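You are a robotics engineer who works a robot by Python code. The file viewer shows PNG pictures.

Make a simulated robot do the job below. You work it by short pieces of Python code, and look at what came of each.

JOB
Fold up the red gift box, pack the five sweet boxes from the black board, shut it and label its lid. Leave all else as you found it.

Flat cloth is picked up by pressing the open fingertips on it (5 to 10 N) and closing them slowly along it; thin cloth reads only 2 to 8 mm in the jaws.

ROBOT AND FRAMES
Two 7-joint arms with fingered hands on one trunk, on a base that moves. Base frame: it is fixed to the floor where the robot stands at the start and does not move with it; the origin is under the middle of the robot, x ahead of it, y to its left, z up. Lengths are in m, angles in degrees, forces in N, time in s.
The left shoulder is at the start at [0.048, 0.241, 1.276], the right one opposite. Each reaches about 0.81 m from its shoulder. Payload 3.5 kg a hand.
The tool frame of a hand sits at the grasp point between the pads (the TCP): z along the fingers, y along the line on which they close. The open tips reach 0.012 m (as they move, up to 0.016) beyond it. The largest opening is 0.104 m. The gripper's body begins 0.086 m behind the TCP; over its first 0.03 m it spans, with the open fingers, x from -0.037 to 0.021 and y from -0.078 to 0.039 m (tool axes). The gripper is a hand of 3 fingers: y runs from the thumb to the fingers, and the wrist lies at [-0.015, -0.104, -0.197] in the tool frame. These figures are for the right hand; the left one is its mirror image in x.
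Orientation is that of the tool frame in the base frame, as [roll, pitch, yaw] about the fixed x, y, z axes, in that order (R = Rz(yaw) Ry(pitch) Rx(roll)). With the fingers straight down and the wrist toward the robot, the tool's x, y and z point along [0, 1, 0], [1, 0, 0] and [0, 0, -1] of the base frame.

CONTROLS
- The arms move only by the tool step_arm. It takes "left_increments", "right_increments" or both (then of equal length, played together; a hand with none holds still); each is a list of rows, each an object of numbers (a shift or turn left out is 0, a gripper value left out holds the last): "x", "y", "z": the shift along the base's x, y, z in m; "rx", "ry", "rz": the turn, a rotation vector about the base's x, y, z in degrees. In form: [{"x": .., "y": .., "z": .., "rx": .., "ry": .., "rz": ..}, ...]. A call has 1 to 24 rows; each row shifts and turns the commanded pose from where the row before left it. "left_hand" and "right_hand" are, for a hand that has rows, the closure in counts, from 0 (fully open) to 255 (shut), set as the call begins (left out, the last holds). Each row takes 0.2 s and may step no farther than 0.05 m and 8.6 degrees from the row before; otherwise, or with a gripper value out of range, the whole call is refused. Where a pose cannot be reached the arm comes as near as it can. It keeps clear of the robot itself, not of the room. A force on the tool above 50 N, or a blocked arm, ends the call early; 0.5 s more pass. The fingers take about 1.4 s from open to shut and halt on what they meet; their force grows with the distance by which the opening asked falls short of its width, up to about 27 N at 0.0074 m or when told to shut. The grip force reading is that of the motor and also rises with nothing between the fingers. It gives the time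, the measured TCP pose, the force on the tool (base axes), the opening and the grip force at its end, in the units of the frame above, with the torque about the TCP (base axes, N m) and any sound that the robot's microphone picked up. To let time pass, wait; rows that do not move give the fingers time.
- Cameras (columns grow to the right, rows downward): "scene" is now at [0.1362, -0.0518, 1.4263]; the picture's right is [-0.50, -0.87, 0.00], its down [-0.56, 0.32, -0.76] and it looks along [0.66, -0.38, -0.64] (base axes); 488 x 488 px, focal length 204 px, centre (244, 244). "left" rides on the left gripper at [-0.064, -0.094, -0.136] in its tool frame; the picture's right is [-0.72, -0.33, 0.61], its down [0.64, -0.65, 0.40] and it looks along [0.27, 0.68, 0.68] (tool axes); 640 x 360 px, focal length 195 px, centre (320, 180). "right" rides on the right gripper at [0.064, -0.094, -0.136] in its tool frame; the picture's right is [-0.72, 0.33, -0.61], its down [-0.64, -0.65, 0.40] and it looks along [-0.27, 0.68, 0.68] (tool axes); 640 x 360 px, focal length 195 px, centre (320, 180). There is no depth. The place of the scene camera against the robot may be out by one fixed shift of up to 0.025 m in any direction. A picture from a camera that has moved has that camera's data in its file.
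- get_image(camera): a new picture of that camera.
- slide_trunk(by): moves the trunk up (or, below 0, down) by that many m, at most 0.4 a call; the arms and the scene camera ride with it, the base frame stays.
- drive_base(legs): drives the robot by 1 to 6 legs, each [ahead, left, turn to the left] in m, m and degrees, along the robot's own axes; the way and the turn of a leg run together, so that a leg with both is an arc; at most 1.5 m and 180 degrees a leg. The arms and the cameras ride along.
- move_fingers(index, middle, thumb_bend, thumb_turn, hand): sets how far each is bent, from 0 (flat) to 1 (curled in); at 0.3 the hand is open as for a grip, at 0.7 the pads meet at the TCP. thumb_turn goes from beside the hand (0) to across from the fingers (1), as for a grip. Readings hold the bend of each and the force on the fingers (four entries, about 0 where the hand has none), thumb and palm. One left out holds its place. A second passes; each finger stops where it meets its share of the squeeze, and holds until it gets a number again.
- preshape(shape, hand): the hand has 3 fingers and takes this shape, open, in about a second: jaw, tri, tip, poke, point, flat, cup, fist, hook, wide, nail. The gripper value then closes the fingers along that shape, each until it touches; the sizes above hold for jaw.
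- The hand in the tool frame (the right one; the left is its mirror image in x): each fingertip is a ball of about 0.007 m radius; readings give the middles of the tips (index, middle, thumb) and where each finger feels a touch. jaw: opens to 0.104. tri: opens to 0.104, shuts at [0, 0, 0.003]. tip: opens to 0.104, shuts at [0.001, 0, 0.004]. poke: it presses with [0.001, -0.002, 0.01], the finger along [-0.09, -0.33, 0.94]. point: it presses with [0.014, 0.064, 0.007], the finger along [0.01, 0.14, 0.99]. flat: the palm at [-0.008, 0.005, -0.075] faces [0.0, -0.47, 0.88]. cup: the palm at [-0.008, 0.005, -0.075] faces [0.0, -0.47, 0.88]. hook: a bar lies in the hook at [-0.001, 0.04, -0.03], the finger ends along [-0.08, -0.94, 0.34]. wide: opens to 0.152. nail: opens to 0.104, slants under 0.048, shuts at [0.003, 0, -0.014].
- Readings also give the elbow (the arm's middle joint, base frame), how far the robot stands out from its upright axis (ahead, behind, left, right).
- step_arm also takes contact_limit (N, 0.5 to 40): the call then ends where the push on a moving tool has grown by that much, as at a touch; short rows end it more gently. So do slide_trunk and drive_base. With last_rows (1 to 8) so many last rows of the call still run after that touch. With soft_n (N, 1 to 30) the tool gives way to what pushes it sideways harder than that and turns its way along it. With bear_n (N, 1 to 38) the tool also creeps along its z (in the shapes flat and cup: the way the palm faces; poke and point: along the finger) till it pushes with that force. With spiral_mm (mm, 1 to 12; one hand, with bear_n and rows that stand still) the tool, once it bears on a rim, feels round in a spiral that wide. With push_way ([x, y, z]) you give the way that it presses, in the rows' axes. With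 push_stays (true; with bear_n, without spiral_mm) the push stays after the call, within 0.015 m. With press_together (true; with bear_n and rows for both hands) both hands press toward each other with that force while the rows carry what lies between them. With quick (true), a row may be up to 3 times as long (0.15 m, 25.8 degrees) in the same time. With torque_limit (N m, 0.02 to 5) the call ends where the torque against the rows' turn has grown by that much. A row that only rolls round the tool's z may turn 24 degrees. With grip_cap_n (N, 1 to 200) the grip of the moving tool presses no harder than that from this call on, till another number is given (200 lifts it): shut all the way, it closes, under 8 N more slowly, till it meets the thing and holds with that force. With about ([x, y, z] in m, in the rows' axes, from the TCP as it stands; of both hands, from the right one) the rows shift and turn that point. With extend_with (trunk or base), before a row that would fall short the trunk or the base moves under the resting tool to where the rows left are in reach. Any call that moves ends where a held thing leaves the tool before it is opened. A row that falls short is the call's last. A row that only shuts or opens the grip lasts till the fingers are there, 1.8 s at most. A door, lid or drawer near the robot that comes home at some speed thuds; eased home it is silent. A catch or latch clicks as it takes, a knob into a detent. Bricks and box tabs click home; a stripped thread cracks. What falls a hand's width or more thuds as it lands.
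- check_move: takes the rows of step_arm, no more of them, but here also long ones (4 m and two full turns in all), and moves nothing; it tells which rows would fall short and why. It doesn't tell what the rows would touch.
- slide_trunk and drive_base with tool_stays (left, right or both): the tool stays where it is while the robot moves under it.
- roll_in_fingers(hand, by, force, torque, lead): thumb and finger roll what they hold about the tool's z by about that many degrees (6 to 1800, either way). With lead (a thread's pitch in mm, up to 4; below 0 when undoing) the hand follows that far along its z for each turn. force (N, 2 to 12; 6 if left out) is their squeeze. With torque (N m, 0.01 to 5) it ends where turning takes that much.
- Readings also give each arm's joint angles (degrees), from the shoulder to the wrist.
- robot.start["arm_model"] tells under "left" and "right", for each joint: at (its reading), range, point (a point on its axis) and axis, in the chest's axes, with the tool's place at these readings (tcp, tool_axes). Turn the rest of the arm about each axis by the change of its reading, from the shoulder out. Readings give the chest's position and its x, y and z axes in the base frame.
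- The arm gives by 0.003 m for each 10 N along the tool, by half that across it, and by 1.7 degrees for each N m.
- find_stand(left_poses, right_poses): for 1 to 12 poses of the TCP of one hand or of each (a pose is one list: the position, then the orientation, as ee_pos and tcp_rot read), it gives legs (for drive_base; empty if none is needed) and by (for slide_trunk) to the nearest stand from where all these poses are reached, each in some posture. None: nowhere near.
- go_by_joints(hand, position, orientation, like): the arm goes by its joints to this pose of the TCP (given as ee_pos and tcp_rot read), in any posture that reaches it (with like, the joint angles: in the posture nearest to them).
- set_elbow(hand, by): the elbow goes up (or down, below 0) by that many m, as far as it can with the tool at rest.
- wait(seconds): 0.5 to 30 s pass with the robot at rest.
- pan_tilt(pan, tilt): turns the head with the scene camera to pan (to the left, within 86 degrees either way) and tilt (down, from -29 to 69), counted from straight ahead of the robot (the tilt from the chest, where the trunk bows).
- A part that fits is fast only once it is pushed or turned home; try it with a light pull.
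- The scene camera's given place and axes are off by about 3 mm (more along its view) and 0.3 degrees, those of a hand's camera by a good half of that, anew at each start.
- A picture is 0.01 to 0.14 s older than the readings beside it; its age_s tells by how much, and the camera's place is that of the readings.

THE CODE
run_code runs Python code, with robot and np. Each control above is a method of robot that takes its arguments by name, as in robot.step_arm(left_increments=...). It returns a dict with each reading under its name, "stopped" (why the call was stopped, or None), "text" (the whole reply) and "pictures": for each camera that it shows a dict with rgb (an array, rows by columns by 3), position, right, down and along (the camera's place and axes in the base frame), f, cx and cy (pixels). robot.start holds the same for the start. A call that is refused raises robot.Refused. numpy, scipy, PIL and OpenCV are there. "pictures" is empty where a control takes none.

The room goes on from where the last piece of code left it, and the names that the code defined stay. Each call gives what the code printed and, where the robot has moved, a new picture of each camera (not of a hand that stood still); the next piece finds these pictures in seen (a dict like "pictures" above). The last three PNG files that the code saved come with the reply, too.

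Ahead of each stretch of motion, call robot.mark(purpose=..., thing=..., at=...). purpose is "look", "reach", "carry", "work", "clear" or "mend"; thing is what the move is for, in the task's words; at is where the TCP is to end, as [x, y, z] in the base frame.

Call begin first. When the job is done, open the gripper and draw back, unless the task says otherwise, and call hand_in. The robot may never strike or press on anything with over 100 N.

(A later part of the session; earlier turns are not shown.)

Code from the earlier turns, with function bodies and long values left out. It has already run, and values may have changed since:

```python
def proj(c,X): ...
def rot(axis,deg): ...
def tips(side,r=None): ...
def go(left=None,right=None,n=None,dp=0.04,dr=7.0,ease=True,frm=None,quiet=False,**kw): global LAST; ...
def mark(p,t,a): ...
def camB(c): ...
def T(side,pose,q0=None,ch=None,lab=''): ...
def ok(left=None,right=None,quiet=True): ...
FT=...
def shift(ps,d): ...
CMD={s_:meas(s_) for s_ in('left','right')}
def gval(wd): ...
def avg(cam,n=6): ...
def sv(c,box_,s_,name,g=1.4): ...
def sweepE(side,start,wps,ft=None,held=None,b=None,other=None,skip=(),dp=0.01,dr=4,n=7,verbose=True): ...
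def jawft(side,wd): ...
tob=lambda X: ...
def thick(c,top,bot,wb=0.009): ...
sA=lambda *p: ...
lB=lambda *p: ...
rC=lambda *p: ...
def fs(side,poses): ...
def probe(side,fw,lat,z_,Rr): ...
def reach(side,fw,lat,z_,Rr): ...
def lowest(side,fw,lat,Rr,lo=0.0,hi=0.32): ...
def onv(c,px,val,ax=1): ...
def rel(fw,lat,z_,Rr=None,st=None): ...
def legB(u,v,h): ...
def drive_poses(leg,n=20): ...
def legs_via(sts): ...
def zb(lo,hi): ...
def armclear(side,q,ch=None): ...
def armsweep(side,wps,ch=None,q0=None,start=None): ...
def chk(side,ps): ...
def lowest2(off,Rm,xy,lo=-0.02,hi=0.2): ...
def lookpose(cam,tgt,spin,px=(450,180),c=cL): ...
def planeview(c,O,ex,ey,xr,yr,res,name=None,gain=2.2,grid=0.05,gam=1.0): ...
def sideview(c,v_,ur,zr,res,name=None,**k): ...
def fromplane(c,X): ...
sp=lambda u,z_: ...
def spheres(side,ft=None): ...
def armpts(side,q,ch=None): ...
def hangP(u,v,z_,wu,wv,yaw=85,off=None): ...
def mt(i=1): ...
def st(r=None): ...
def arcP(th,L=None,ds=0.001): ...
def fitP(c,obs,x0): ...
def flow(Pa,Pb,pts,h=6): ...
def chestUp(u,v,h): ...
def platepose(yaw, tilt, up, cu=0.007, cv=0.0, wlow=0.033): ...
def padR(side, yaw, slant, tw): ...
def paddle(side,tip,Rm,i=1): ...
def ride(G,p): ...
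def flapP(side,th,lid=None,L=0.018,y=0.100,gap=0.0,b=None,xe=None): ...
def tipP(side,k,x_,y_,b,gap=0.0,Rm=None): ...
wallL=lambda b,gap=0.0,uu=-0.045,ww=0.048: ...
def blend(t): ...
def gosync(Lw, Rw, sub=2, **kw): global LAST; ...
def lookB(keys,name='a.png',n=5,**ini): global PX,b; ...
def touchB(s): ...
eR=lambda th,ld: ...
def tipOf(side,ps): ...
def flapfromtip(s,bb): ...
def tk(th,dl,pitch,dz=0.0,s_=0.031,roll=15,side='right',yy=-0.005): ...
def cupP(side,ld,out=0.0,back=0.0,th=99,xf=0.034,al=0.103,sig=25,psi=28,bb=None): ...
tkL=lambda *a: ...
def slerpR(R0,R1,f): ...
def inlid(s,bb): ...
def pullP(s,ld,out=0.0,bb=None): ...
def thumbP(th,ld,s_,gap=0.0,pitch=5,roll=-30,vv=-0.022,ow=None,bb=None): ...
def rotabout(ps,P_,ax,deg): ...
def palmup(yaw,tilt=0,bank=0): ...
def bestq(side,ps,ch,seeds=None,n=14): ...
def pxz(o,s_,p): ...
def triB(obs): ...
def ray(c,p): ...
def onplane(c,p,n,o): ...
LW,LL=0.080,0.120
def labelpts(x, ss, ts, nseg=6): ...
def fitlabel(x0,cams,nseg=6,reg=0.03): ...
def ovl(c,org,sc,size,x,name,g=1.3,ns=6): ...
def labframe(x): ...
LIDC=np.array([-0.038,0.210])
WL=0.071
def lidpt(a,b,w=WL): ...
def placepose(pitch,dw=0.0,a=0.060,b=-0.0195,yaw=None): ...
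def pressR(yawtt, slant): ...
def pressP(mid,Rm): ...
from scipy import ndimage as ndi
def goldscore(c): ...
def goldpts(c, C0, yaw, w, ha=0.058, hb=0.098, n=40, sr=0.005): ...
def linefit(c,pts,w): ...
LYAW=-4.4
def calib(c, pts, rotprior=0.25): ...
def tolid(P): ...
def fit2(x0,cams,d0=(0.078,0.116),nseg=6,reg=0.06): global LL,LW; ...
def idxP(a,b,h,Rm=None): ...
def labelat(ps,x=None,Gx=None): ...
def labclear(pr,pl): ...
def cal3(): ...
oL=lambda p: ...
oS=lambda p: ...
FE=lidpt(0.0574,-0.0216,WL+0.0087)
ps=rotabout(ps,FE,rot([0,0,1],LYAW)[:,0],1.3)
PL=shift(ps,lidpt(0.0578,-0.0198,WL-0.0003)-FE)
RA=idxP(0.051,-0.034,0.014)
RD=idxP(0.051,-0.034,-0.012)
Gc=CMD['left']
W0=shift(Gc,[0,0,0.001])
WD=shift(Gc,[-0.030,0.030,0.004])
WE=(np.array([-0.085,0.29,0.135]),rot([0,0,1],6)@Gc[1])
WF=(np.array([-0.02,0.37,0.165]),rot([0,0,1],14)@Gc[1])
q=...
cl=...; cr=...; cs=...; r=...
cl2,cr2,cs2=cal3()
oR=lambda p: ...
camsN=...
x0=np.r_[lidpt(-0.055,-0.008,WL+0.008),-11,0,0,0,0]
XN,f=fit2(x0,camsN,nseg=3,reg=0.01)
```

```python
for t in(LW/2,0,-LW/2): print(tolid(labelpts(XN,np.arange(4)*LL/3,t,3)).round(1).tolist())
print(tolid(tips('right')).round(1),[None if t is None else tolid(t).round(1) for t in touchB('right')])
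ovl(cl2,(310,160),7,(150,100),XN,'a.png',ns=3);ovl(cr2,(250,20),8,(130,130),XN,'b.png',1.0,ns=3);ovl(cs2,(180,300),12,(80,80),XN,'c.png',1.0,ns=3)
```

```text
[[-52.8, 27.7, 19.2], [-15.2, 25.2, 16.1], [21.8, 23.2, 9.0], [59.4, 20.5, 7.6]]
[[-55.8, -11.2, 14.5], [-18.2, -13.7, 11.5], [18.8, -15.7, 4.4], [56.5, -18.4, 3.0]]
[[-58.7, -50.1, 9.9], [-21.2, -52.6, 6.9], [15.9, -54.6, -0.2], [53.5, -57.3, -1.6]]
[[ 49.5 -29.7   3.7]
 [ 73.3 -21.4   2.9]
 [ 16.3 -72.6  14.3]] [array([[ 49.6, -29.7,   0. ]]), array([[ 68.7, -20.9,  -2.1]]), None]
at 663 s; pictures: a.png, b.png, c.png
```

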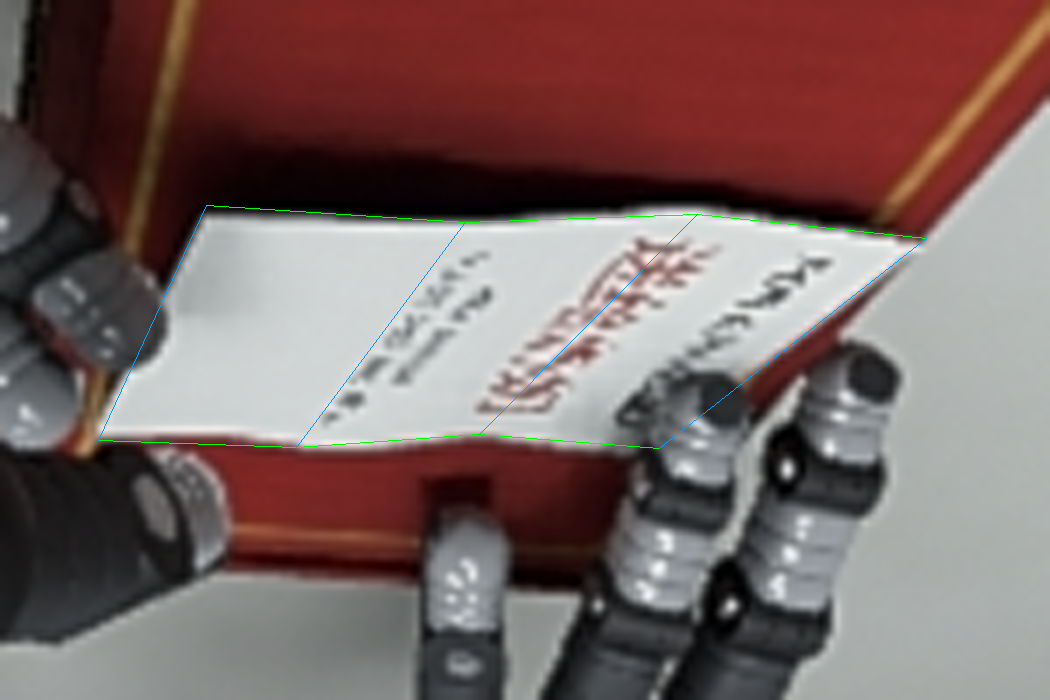

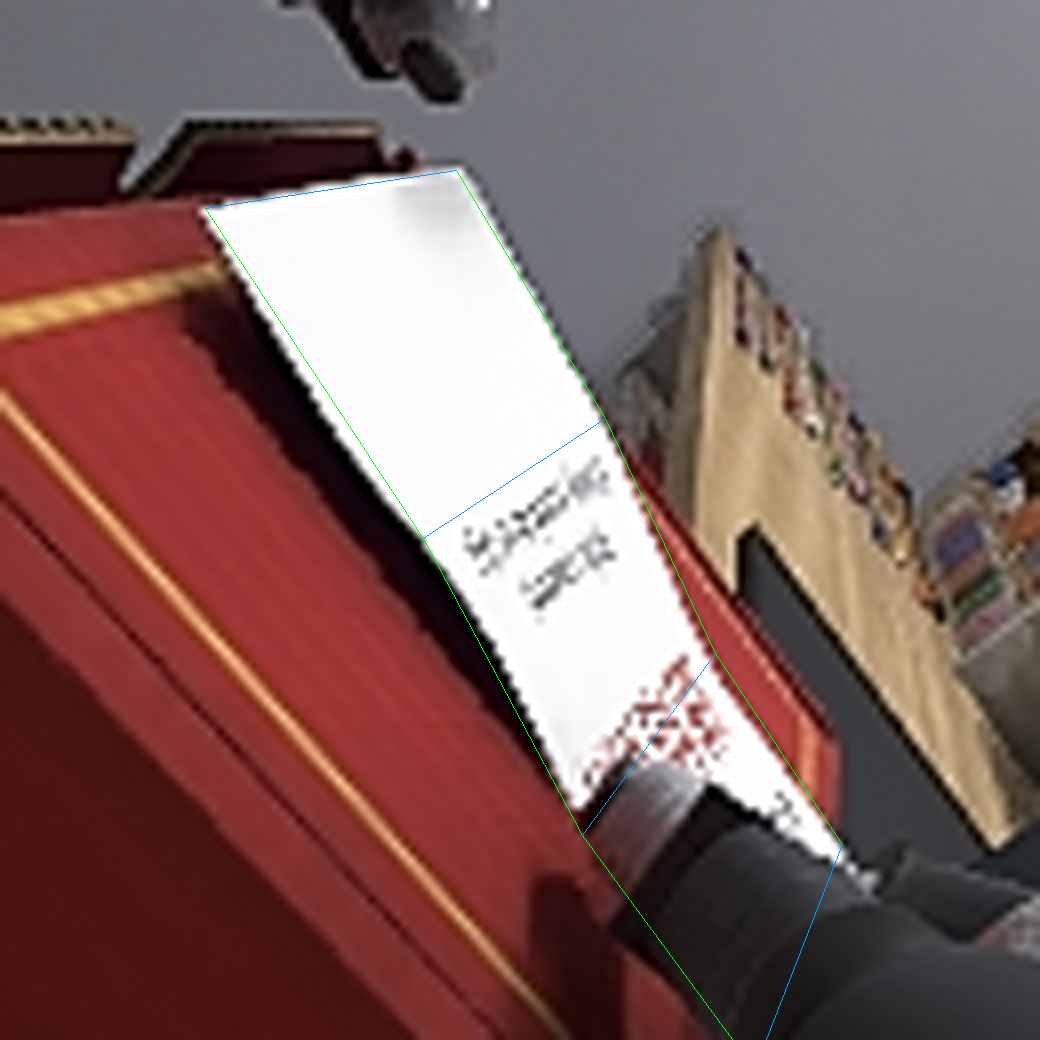

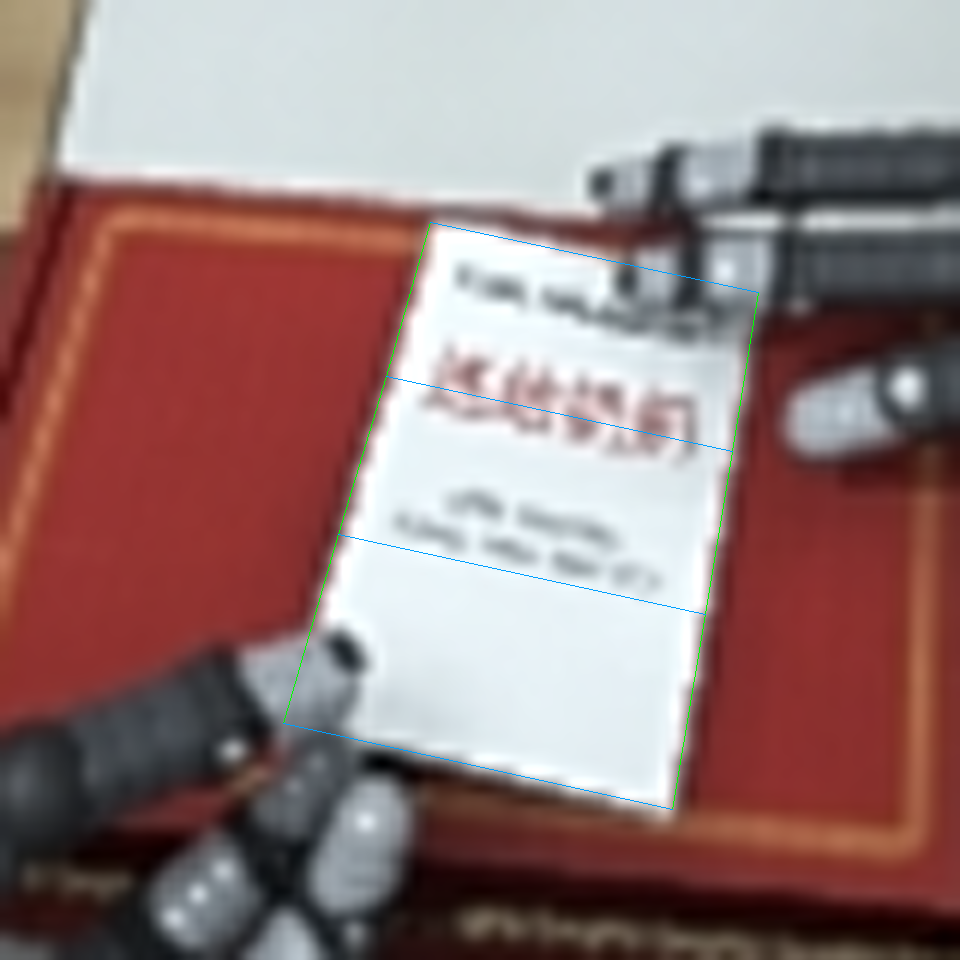

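```python
RU=idxP(0.050,-0.032,0.016);RV=idxP(0.030,-0.030,0.028)
WE=(np.array([-0.090,0.275,0.132]),rot([0,0,1],3)@CMD['left'][1])
print(ok(left=[WE],right=[RU,RV]))
mark('reach','label',RV[0])
r=go(left=[WE],right=[RU,RV],n=7)
cl=avg('left',4); cr=avg('right',4); cs=avg('scene',4)
sv(cl,(240,60,520,300),4,'a.png',1.3)
sv(cr,(160,0,440,260),4,'b.png',1.2)
sv(cs,(150,280,290,400),8,'c.png',1.0)
```

```text
True
  >> left joints allow a turn about the tool's z of: [130.0, -320.0]
  >> right joints allow a turn about the tool's z of: [40.0, -20.0]
  >> stops so far: 1, the hardest at 79 N
left err mm [-1.8  2.1 -1.1] deg 0.3
right err mm [ 0.4  2.7 -0.5] deg 0.1
t 664.8 stopped: None
L B [-0.0918  0.2771  0.1309] z [ 0.66 -0.73 -0.19] y [-0.34 -0.06 -0.94] F [ 0.1 -0.  -0.2] w 0.0114 ff [0.1, 0.0, 0.0, 0.1, 0.0, 0.0] q [  75.   63. -125.  137.    3.  -30. -102.]
R B [-0.0058  0.0889  0.0671] z [ 0.14  0.16 -0.98] y [0.12 0.98 0.18] F [-0.   0.8  0.1] w 0.0001 ff [0.0, 0.1, 0.1, 0.0, 0.0, 0.0] q [  89.   35. -132.  103. -153.    1. -144.]
at 665 s; pictures: scene, right, left, a.png, b.png, c.png
```

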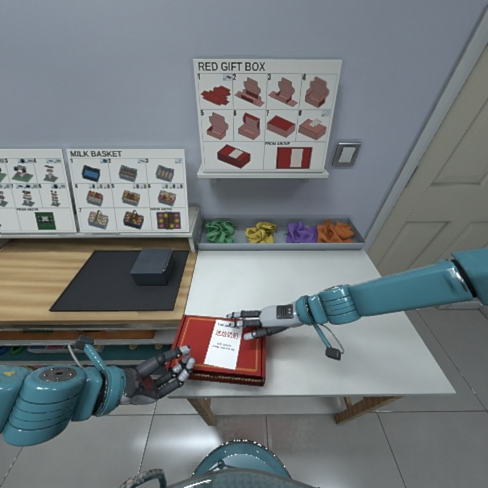

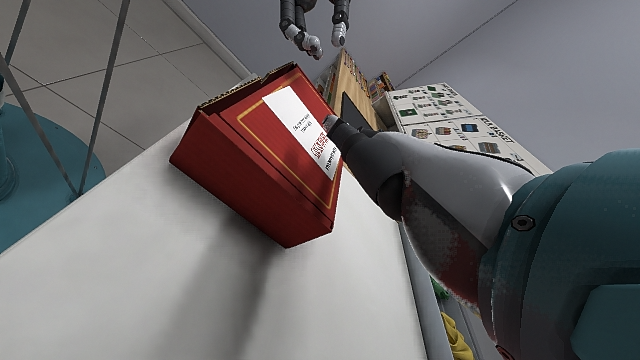

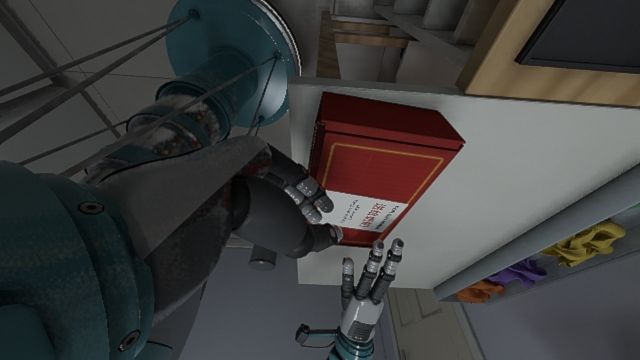

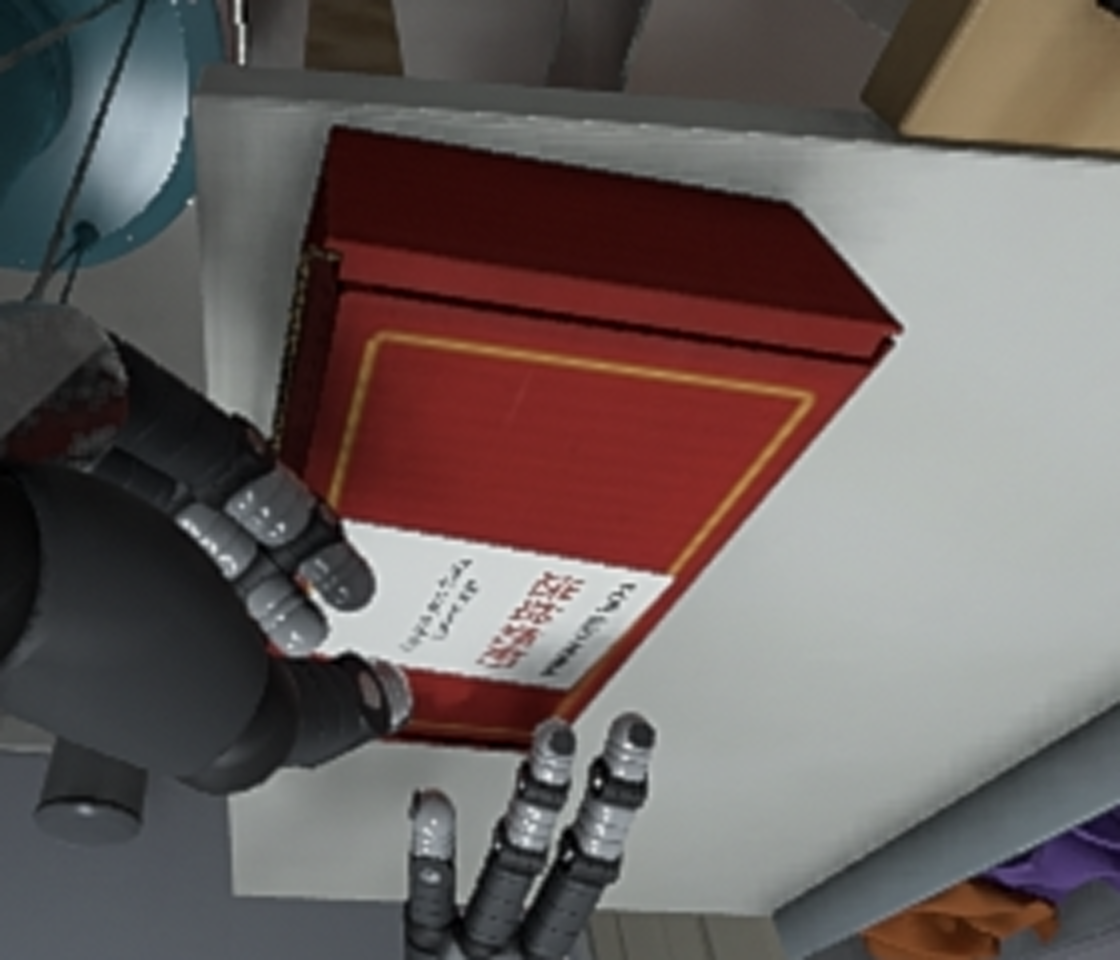

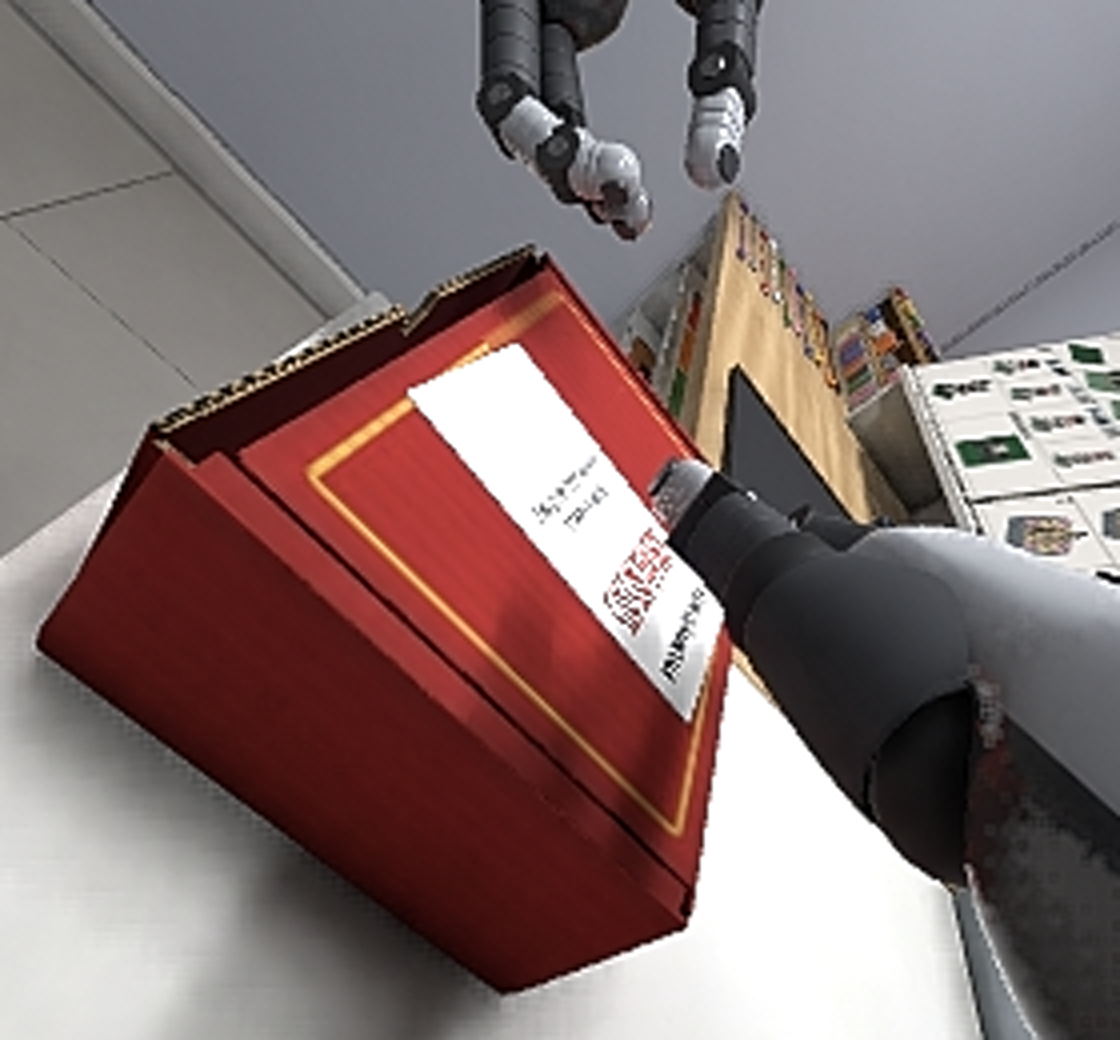

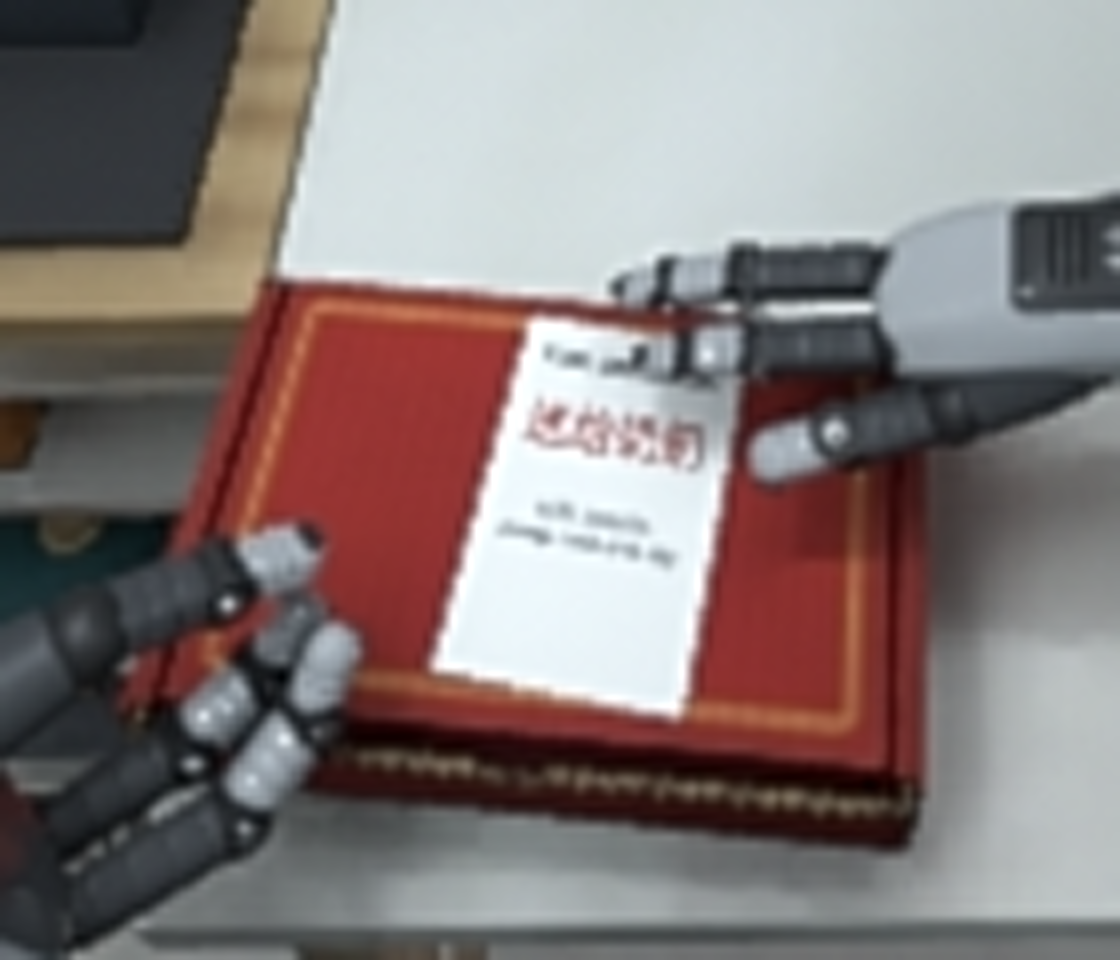

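```python
LIDC=np.array([-0.0398,0.2108]);LYAW=-4.9
cl2,cr2,cs2=cal3()
def labeledges(c,ctr,yaw,n=25,sr=0.006):
    cb=camB(c);im=c['rgb'].astype(np.float32);Rz=rot([0,0,1],yaw);out={}
    for k,(ax,sg) in enumerate([(0,1),(0,-1),(1,1),(1,-1)]):
        P=[]
        for t in np.linspace(-0.85,0.85,n):
            o=np.linspace(-sr,sr,49)
            loc=np.c_[sg*(0.057+o),t*0.039*np.ones(49),np.zeros(49)] if ax==0 else np.c_[t*0.057*np.ones(49),sg*(0.039+o),np.zeros(49)]
            X=ctr+loc@Rz.T;px=proj(cb,X);R_,G_,B_=[ndi.map_coordinates(im[...,j],[px[:,1],px[:,0]],order=1) for j in range(3)]
            if B_[:4].mean()<95 or R_[-4:].mean()<1.5*B_[-4:].mean(): continue
            h=(B_[:4].mean()+B_[-4:].mean())/2;i=np.where(B_>h)[0].max()
            if i>=48: continue
            fr=(B_[i]-h)/(B_[i]-B_[i+1]);P.append(X[i]+(X[i+1]-X[i])*fr)
        if len(P)>4:
            Q=tolid(np.array(P));i,j=(0,1) if ax==0 else(1,0);c0=tolid(ctr)[0][j];pf=np.polyfit(Q[:,j]-c0,Q[:,i],1)
            out[['far','near','left','right'][k]]=(len(P),float(round(pf[1],1)),float(round(np.degrees(np.arctan(pf[0]))*(-1 if ax==0 else 1),1)))
    return out
for nm,c in(('left',cl2),('right',cr2),('scene',cs2)): print(nm,labeledges(c,lidpt(-0.001,-0.015,WL+0.0005),LYAW-4))
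A_=planeview(cs2,lidpt(0,0),-rot([0,0,1],LYAW)[:,1],rot([0,0,1],LYAW)[:,0],(-0.14,0.14),(-0.1,0.1),0.0003,'a.png',gain=1.0,grid=0.02)
A_=planeview(cr2,lidpt(0,0),-rot([0,0,1],LYAW)[:,1],rot([0,0,1],LYAW)[:,0],(-0.14,0.14),(-0.1,0.1),0.0003,'b.png',gain=1.0,grid=0.02)
sv(cs,(195,100,335,180),9,'c.png',1.2)
```

```text
calib [-4.46  0.02 -2.99 -0.31 -0.26 -0.06] rms 0.72
calib [-0.59  0.7   0.93 -0.02 -0.31  0.04] rms 0.15
calib [ 0.91 -2.8  -3.45 -0.13  0.12 -0.01] rms 0.3
left {'far': (22, 57.7, -5.0), 'left': (25, 25.0, -4.8), 'right': (16, -53.2, -4.9)}
right {'far': (25, 57.4, -4.8), 'near': (25, -57.6, -5.0), 'left': (16, 24.7, -4.9), 'right': (25, -52.6, -5.0)}
scene {'far': (17, 58.7, -3.4), 'near': (25, -58.3, -5.0), 'left': (25, 25.2, -4.6), 'right': (21, -53.2, -4.6)}
at 665 s; pictures: a.png, b.png, c.png
```

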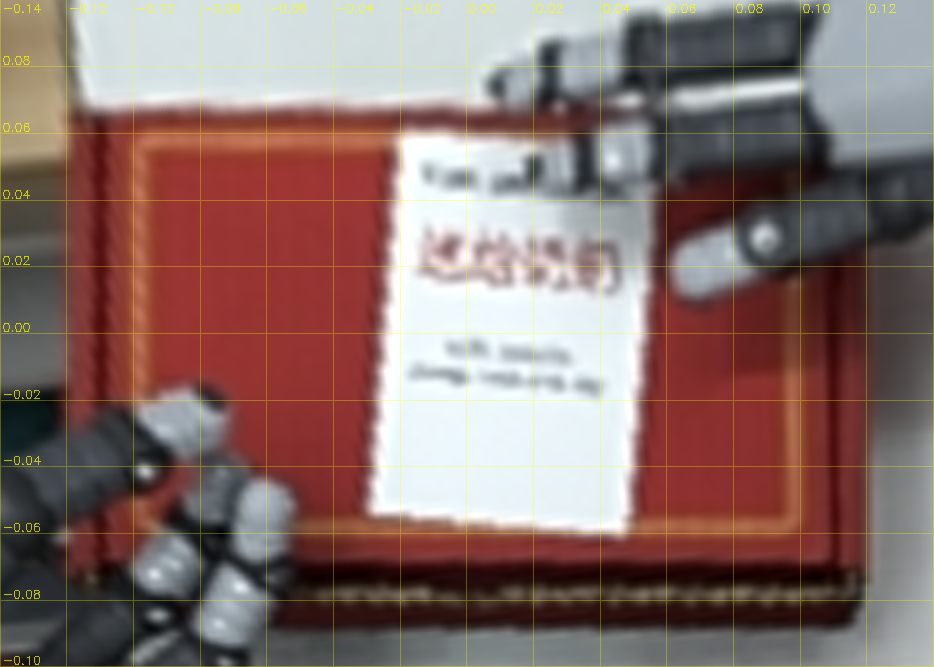

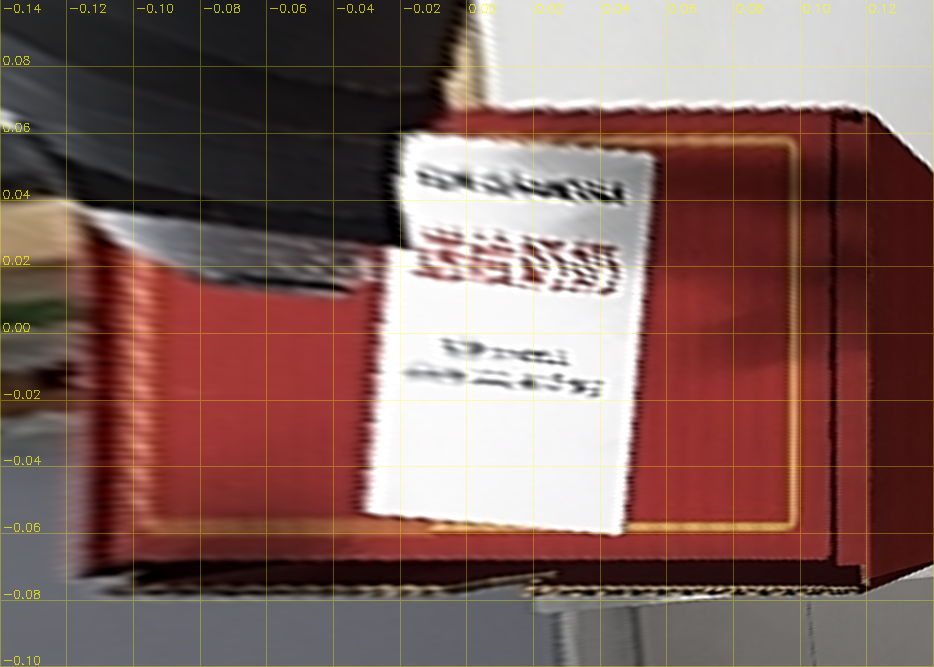

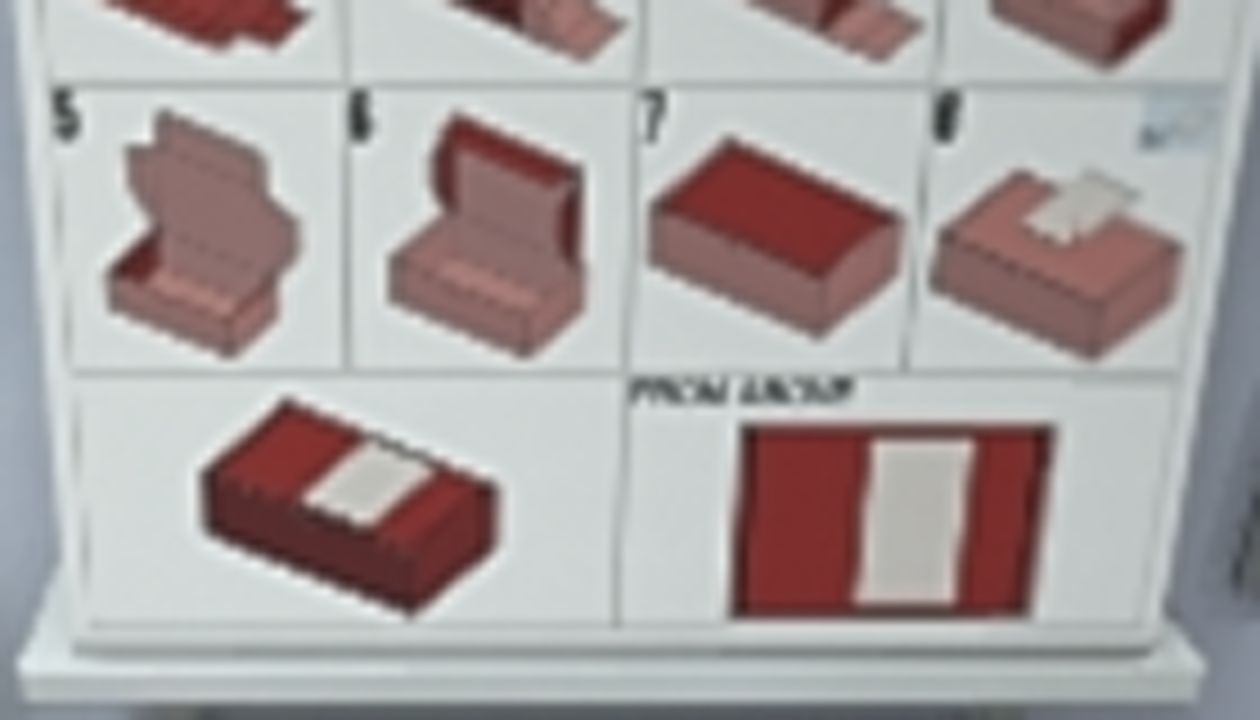

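```python
LW,LL=0.078,0.115
A1=idxP(-0.004,-0.021,0.016);A2=idxP(-0.012,-0.020,0.006);A3=idxP(-0.012,-0.020,-0.002)
sweepE('right',CMD['right'],[A1,A2],ft=FT['flatR'],other=(CMD['left'],jawft('left',0.012)),n=4)
mark('mend','label',A3[0])
r=go(right=[A1,A2,A3],n=7)
print(tolid(tips('right')).round(1),[None if t is None else tolid(t).round(1) for t in touchB('right')])
cl=avg('left',4); cr=avg('right',4); cs=avg('scene',4)
sv(cl,(280,110,480,280),5,'a.png',1.3)
sv(cr,(160,0,440,260),4,'b.png',1.2)
```

```text
[(6, 'lid', 'middletip', '7/7'), (19, 'T', 'thumbtip', '7/7'), (22, 'DR', 'thumb2', '7/7'), (27, 'SR', 'thumb1', '7/7')]
  >> right joints allow a turn about the tool's z of: [30.0, -30.0]
  >> stops so far: 1, the hardest at 79 N
right err mm [ 0.9  2.5 -0.2] deg 0.1
t 666.6 stopped: None
L B [-0.0915  0.2766  0.1309] z [ 0.66 -0.73 -0.19] y [-0.34 -0.06 -0.94] F [-0.2  1.   0.7] w 0.0114 ff [0.0, 0.1, 0.0, 0.0, 0.0, 0.1] q [  75.   63. -125.  137.    3.  -30. -102.]
R B [-0.0484  0.1029  0.0374] z [ 0.14  0.16 -0.98] y [0.12 0.98 0.18] F [ 0.4 -0.8 -0.6] w 0.0001 ff [0.1, 0.2, 0.0, 0.0, 0.1, 0.0] q [  77.   38. -123.  106. -159.    9. -147.]
[[ -9.7 -17.2   5.8]
 [ 12.6  -8.3   7.7]
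 [-43.6 -59.3  18.7]] []
at 667 s; pictures: scene, right, a.png, b.png
```

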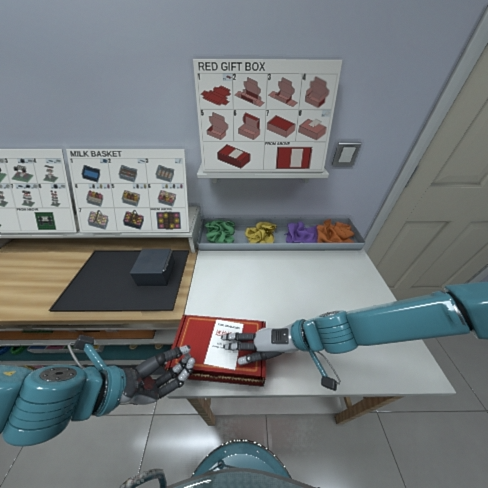

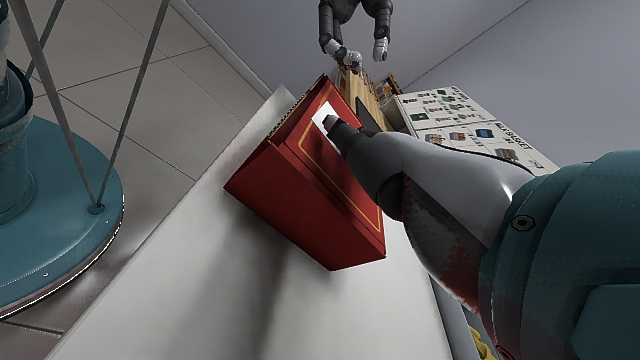

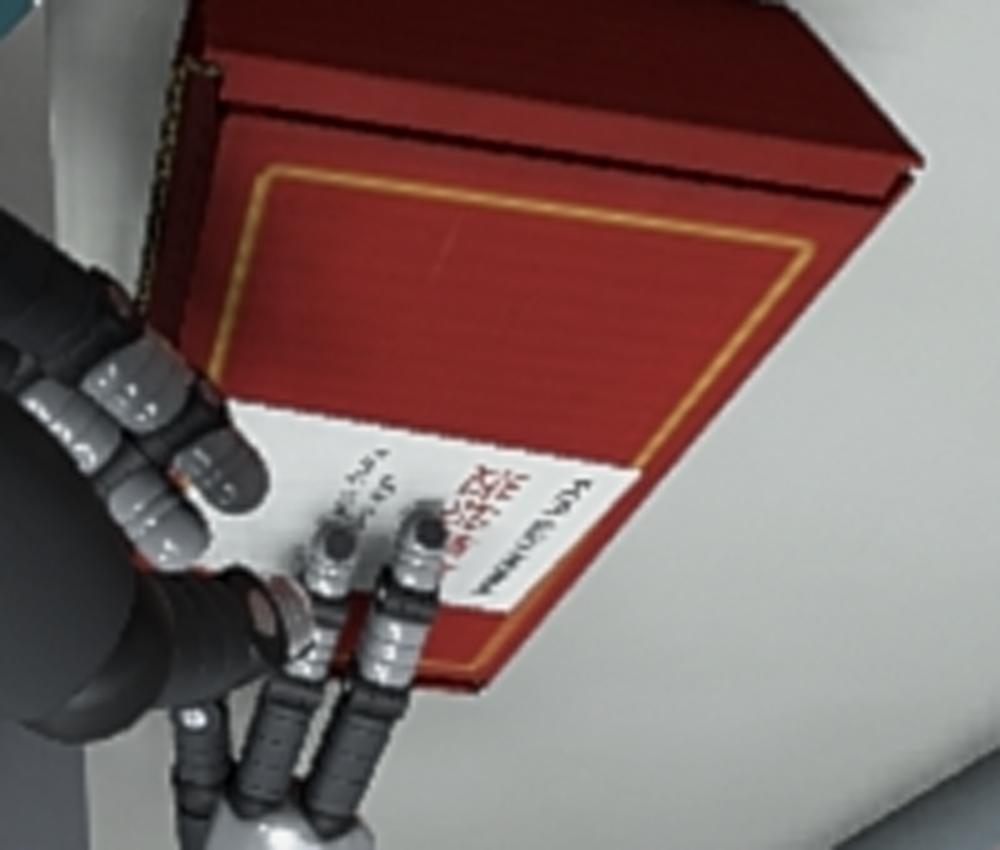

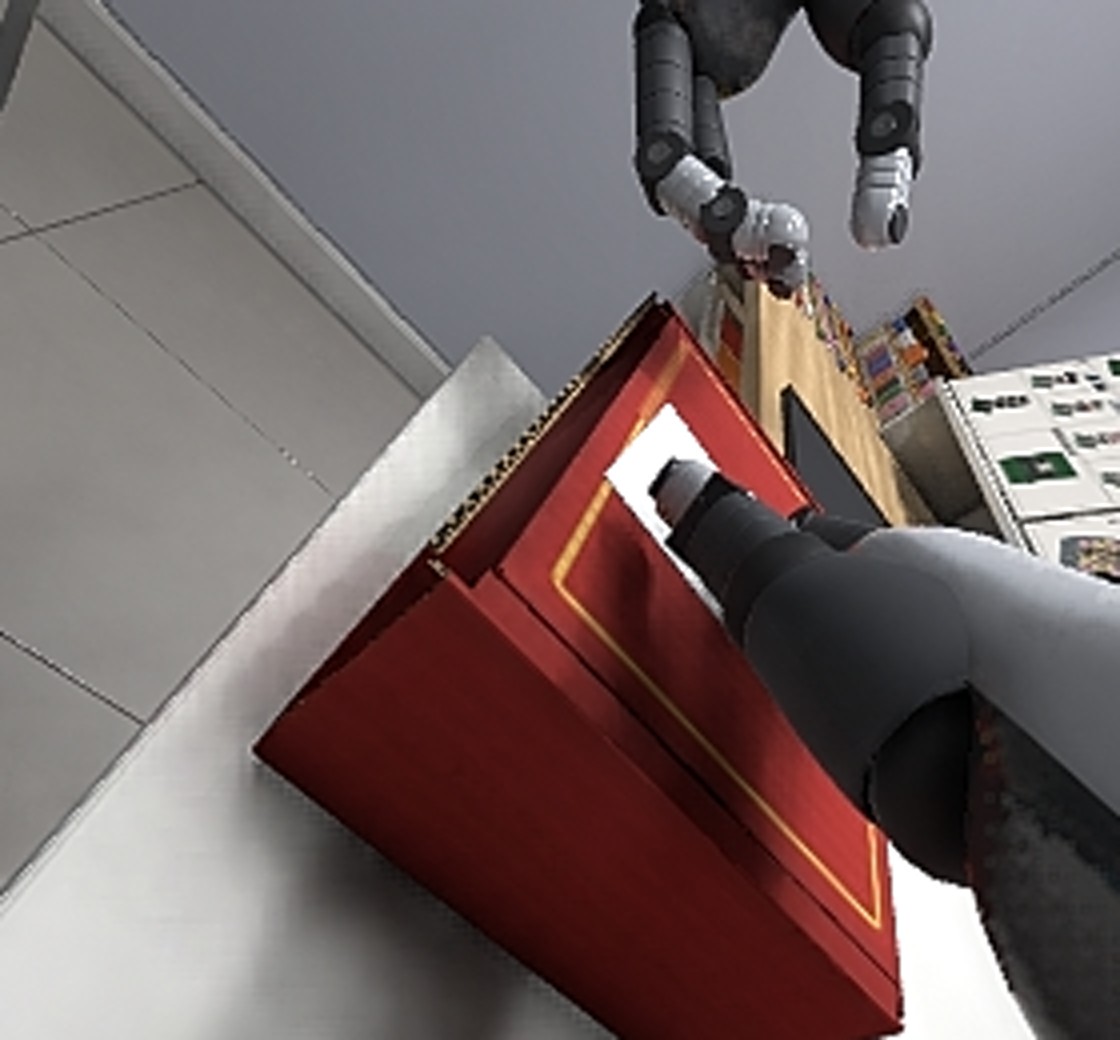

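```python
tp=tips('right');mid=(tp[0]+tp[1])/2;e1=tp[1]-tp[0];ax=np.cross([0,0,1.],e1);ax/=np.linalg.norm(ax)
A4=shift(rotabout(CMD['right'],mid,ax,3.0),[0,0,-0.004])
r=go(right=[A4],n=3)
print(tolid(tips('right')).round(1),[None if t is None else tolid(t).round(1) for t in touchB('right')])
cl=avg('left',4)
sv(cl,(280,110,480,280),5,'a.png',1.3)
```

```text
>> right joints allow a turn about the tool's z of: [30.0, -30.0]
  >> stops so far: 1, the hardest at 79 N
right err mm [-1.   1.  -0.1] deg 0.5
t 667.6 stopped: None
L B [-0.0917  0.2767  0.1309] z [ 0.66 -0.73 -0.19] y [-0.34 -0.06 -0.94] F [-0.8 -0.6 -0.8] w 0.0114 ff [0.0, 0.0, 0.0, 0.0, 0.0, 0.1] q [  75.   63. -125.  137.    3.  -30. -101.]
R B [-0.0523  0.1008  0.0356] z [ 0.09  0.15 -0.98] y [0.13 0.98 0.16] F [-0.3 -0.7  2.9] w 0.0001 ff [0.6, 2.1, 0.1, 0.0, 0.0, 0.0] q [  80.   36. -127.  105. -155.    6. -145.]
[[-11.6 -18.8   4. ]
 [ 10.9  -8.5   3.3]
 [-44.8 -61.1  18.4]] [array([[-12.8, -18.9,  -1.8]]), array([[11.4, -9. , -2.6]]), None]
at 668 s; pictures: scene, right, a.png
```

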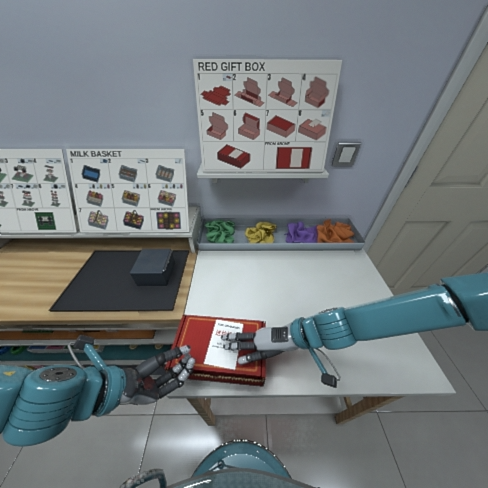

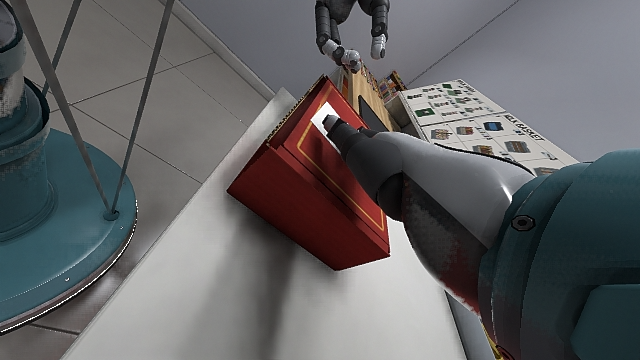

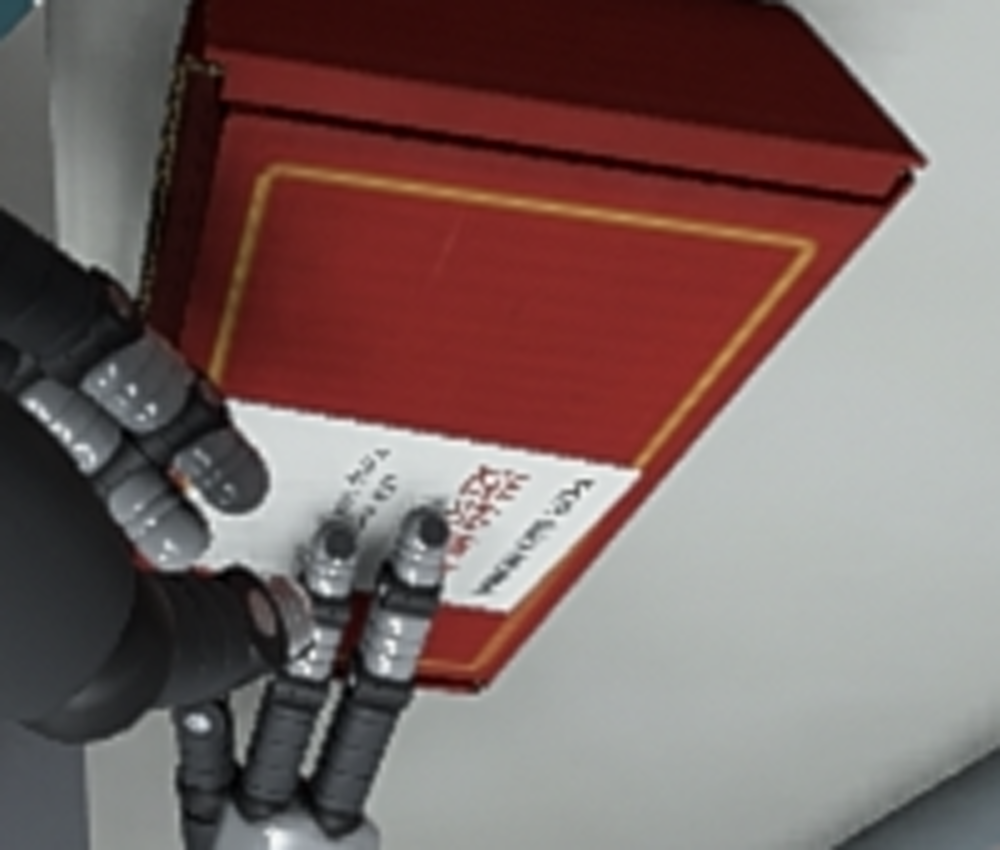

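```python
ctr=lidpt(0,-0.014)
A5=shift(rotabout(CMD['right'],ctr,[0,0,1],4.9),lidpt(0,-0.0198)-ctr)
mark('mend','label',A5[0])
r=go(right=[A5],n=6)
print(tolid(tips('right')).round(1),[None if t is None else tolid(t).round(1) for t in touchB('right')])
cl=avg('left',4); cr=avg('right',4); cs=avg('scene',4)
sv(cl,(280,110,480,280),5,'a.png',1.3);sv(cs,(150,280,290,400),8,'c.png',1.0)
cl2,cr2,cs2=cal3()
for nm,c in(('left',cl2),('right',cr2),('scene',cs2)): print(nm,labeledges(c,lidpt(-0.001,-0.017,WL+0.0005),LYAW-2,sr=0.008))
```

```text
>> right joints allow a turn about the tool's z of: [40.0, -20.0]
  >> stops so far: 1, the hardest at 79 N
right err mm [-0.5  2.7  2.2] deg 0.5
t 669.4 stopped: None
L B [-0.0917  0.2768  0.1308] z [ 0.66 -0.73 -0.19] y [-0.34 -0.06 -0.94] F [-0.2  0.3  0.2] w 0.0114 ff [0.0, 0.0, 0.0, 0.1, 0.1, 0.0] q [  75.   63. -125.  137.    3.  -30. -101.]
R B [-0.0439  0.0962  0.0379] z [ 0.08  0.16 -0.98] y [0.04 0.99 0.16] F [-0.   2.4  2.8] w 0.0001 ff [0.6, 2.3, 0.1, 0.0, 0.0, 0.1] q [  86.   32. -133.  102. -154.   -1. -145.]
[[-12.1 -23.2   5.7]
 [ 11.6 -12.4   4.6]
 [-40.3 -68.7  20.5]] [array([[-11.6, -23.9,  -0.2]]), array([[ 10.5, -12.5,  -0.1]]), None]
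calib [-4.33  0.64 -3.07 -0.39 -0.23  0.05] rms 0.49
calib [-1.78  1.73  1.81  0.03 -0.21  0.07] rms 0.29
calib [ 1.37 -2.91 -3.69 -0.1   0.15 -0.  ] rms 0.23
left {'far': (25, 57.6, -5.0), 'left': (24, 25.1, -4.5), 'right': (5, -52.2, -6.1)}
right {'near': (25, -57.8, -4.7), 'right': (5, -54.9, -7.2)}
scene {'far': (25, 58.3, -5.1), 'near': (25, -58.5, -4.7), 'left': (25, 25.3, -4.3), 'right': (11, -53.2, -4.8)}
at 669 s; pictures: scene, right, a.png, c.png
```

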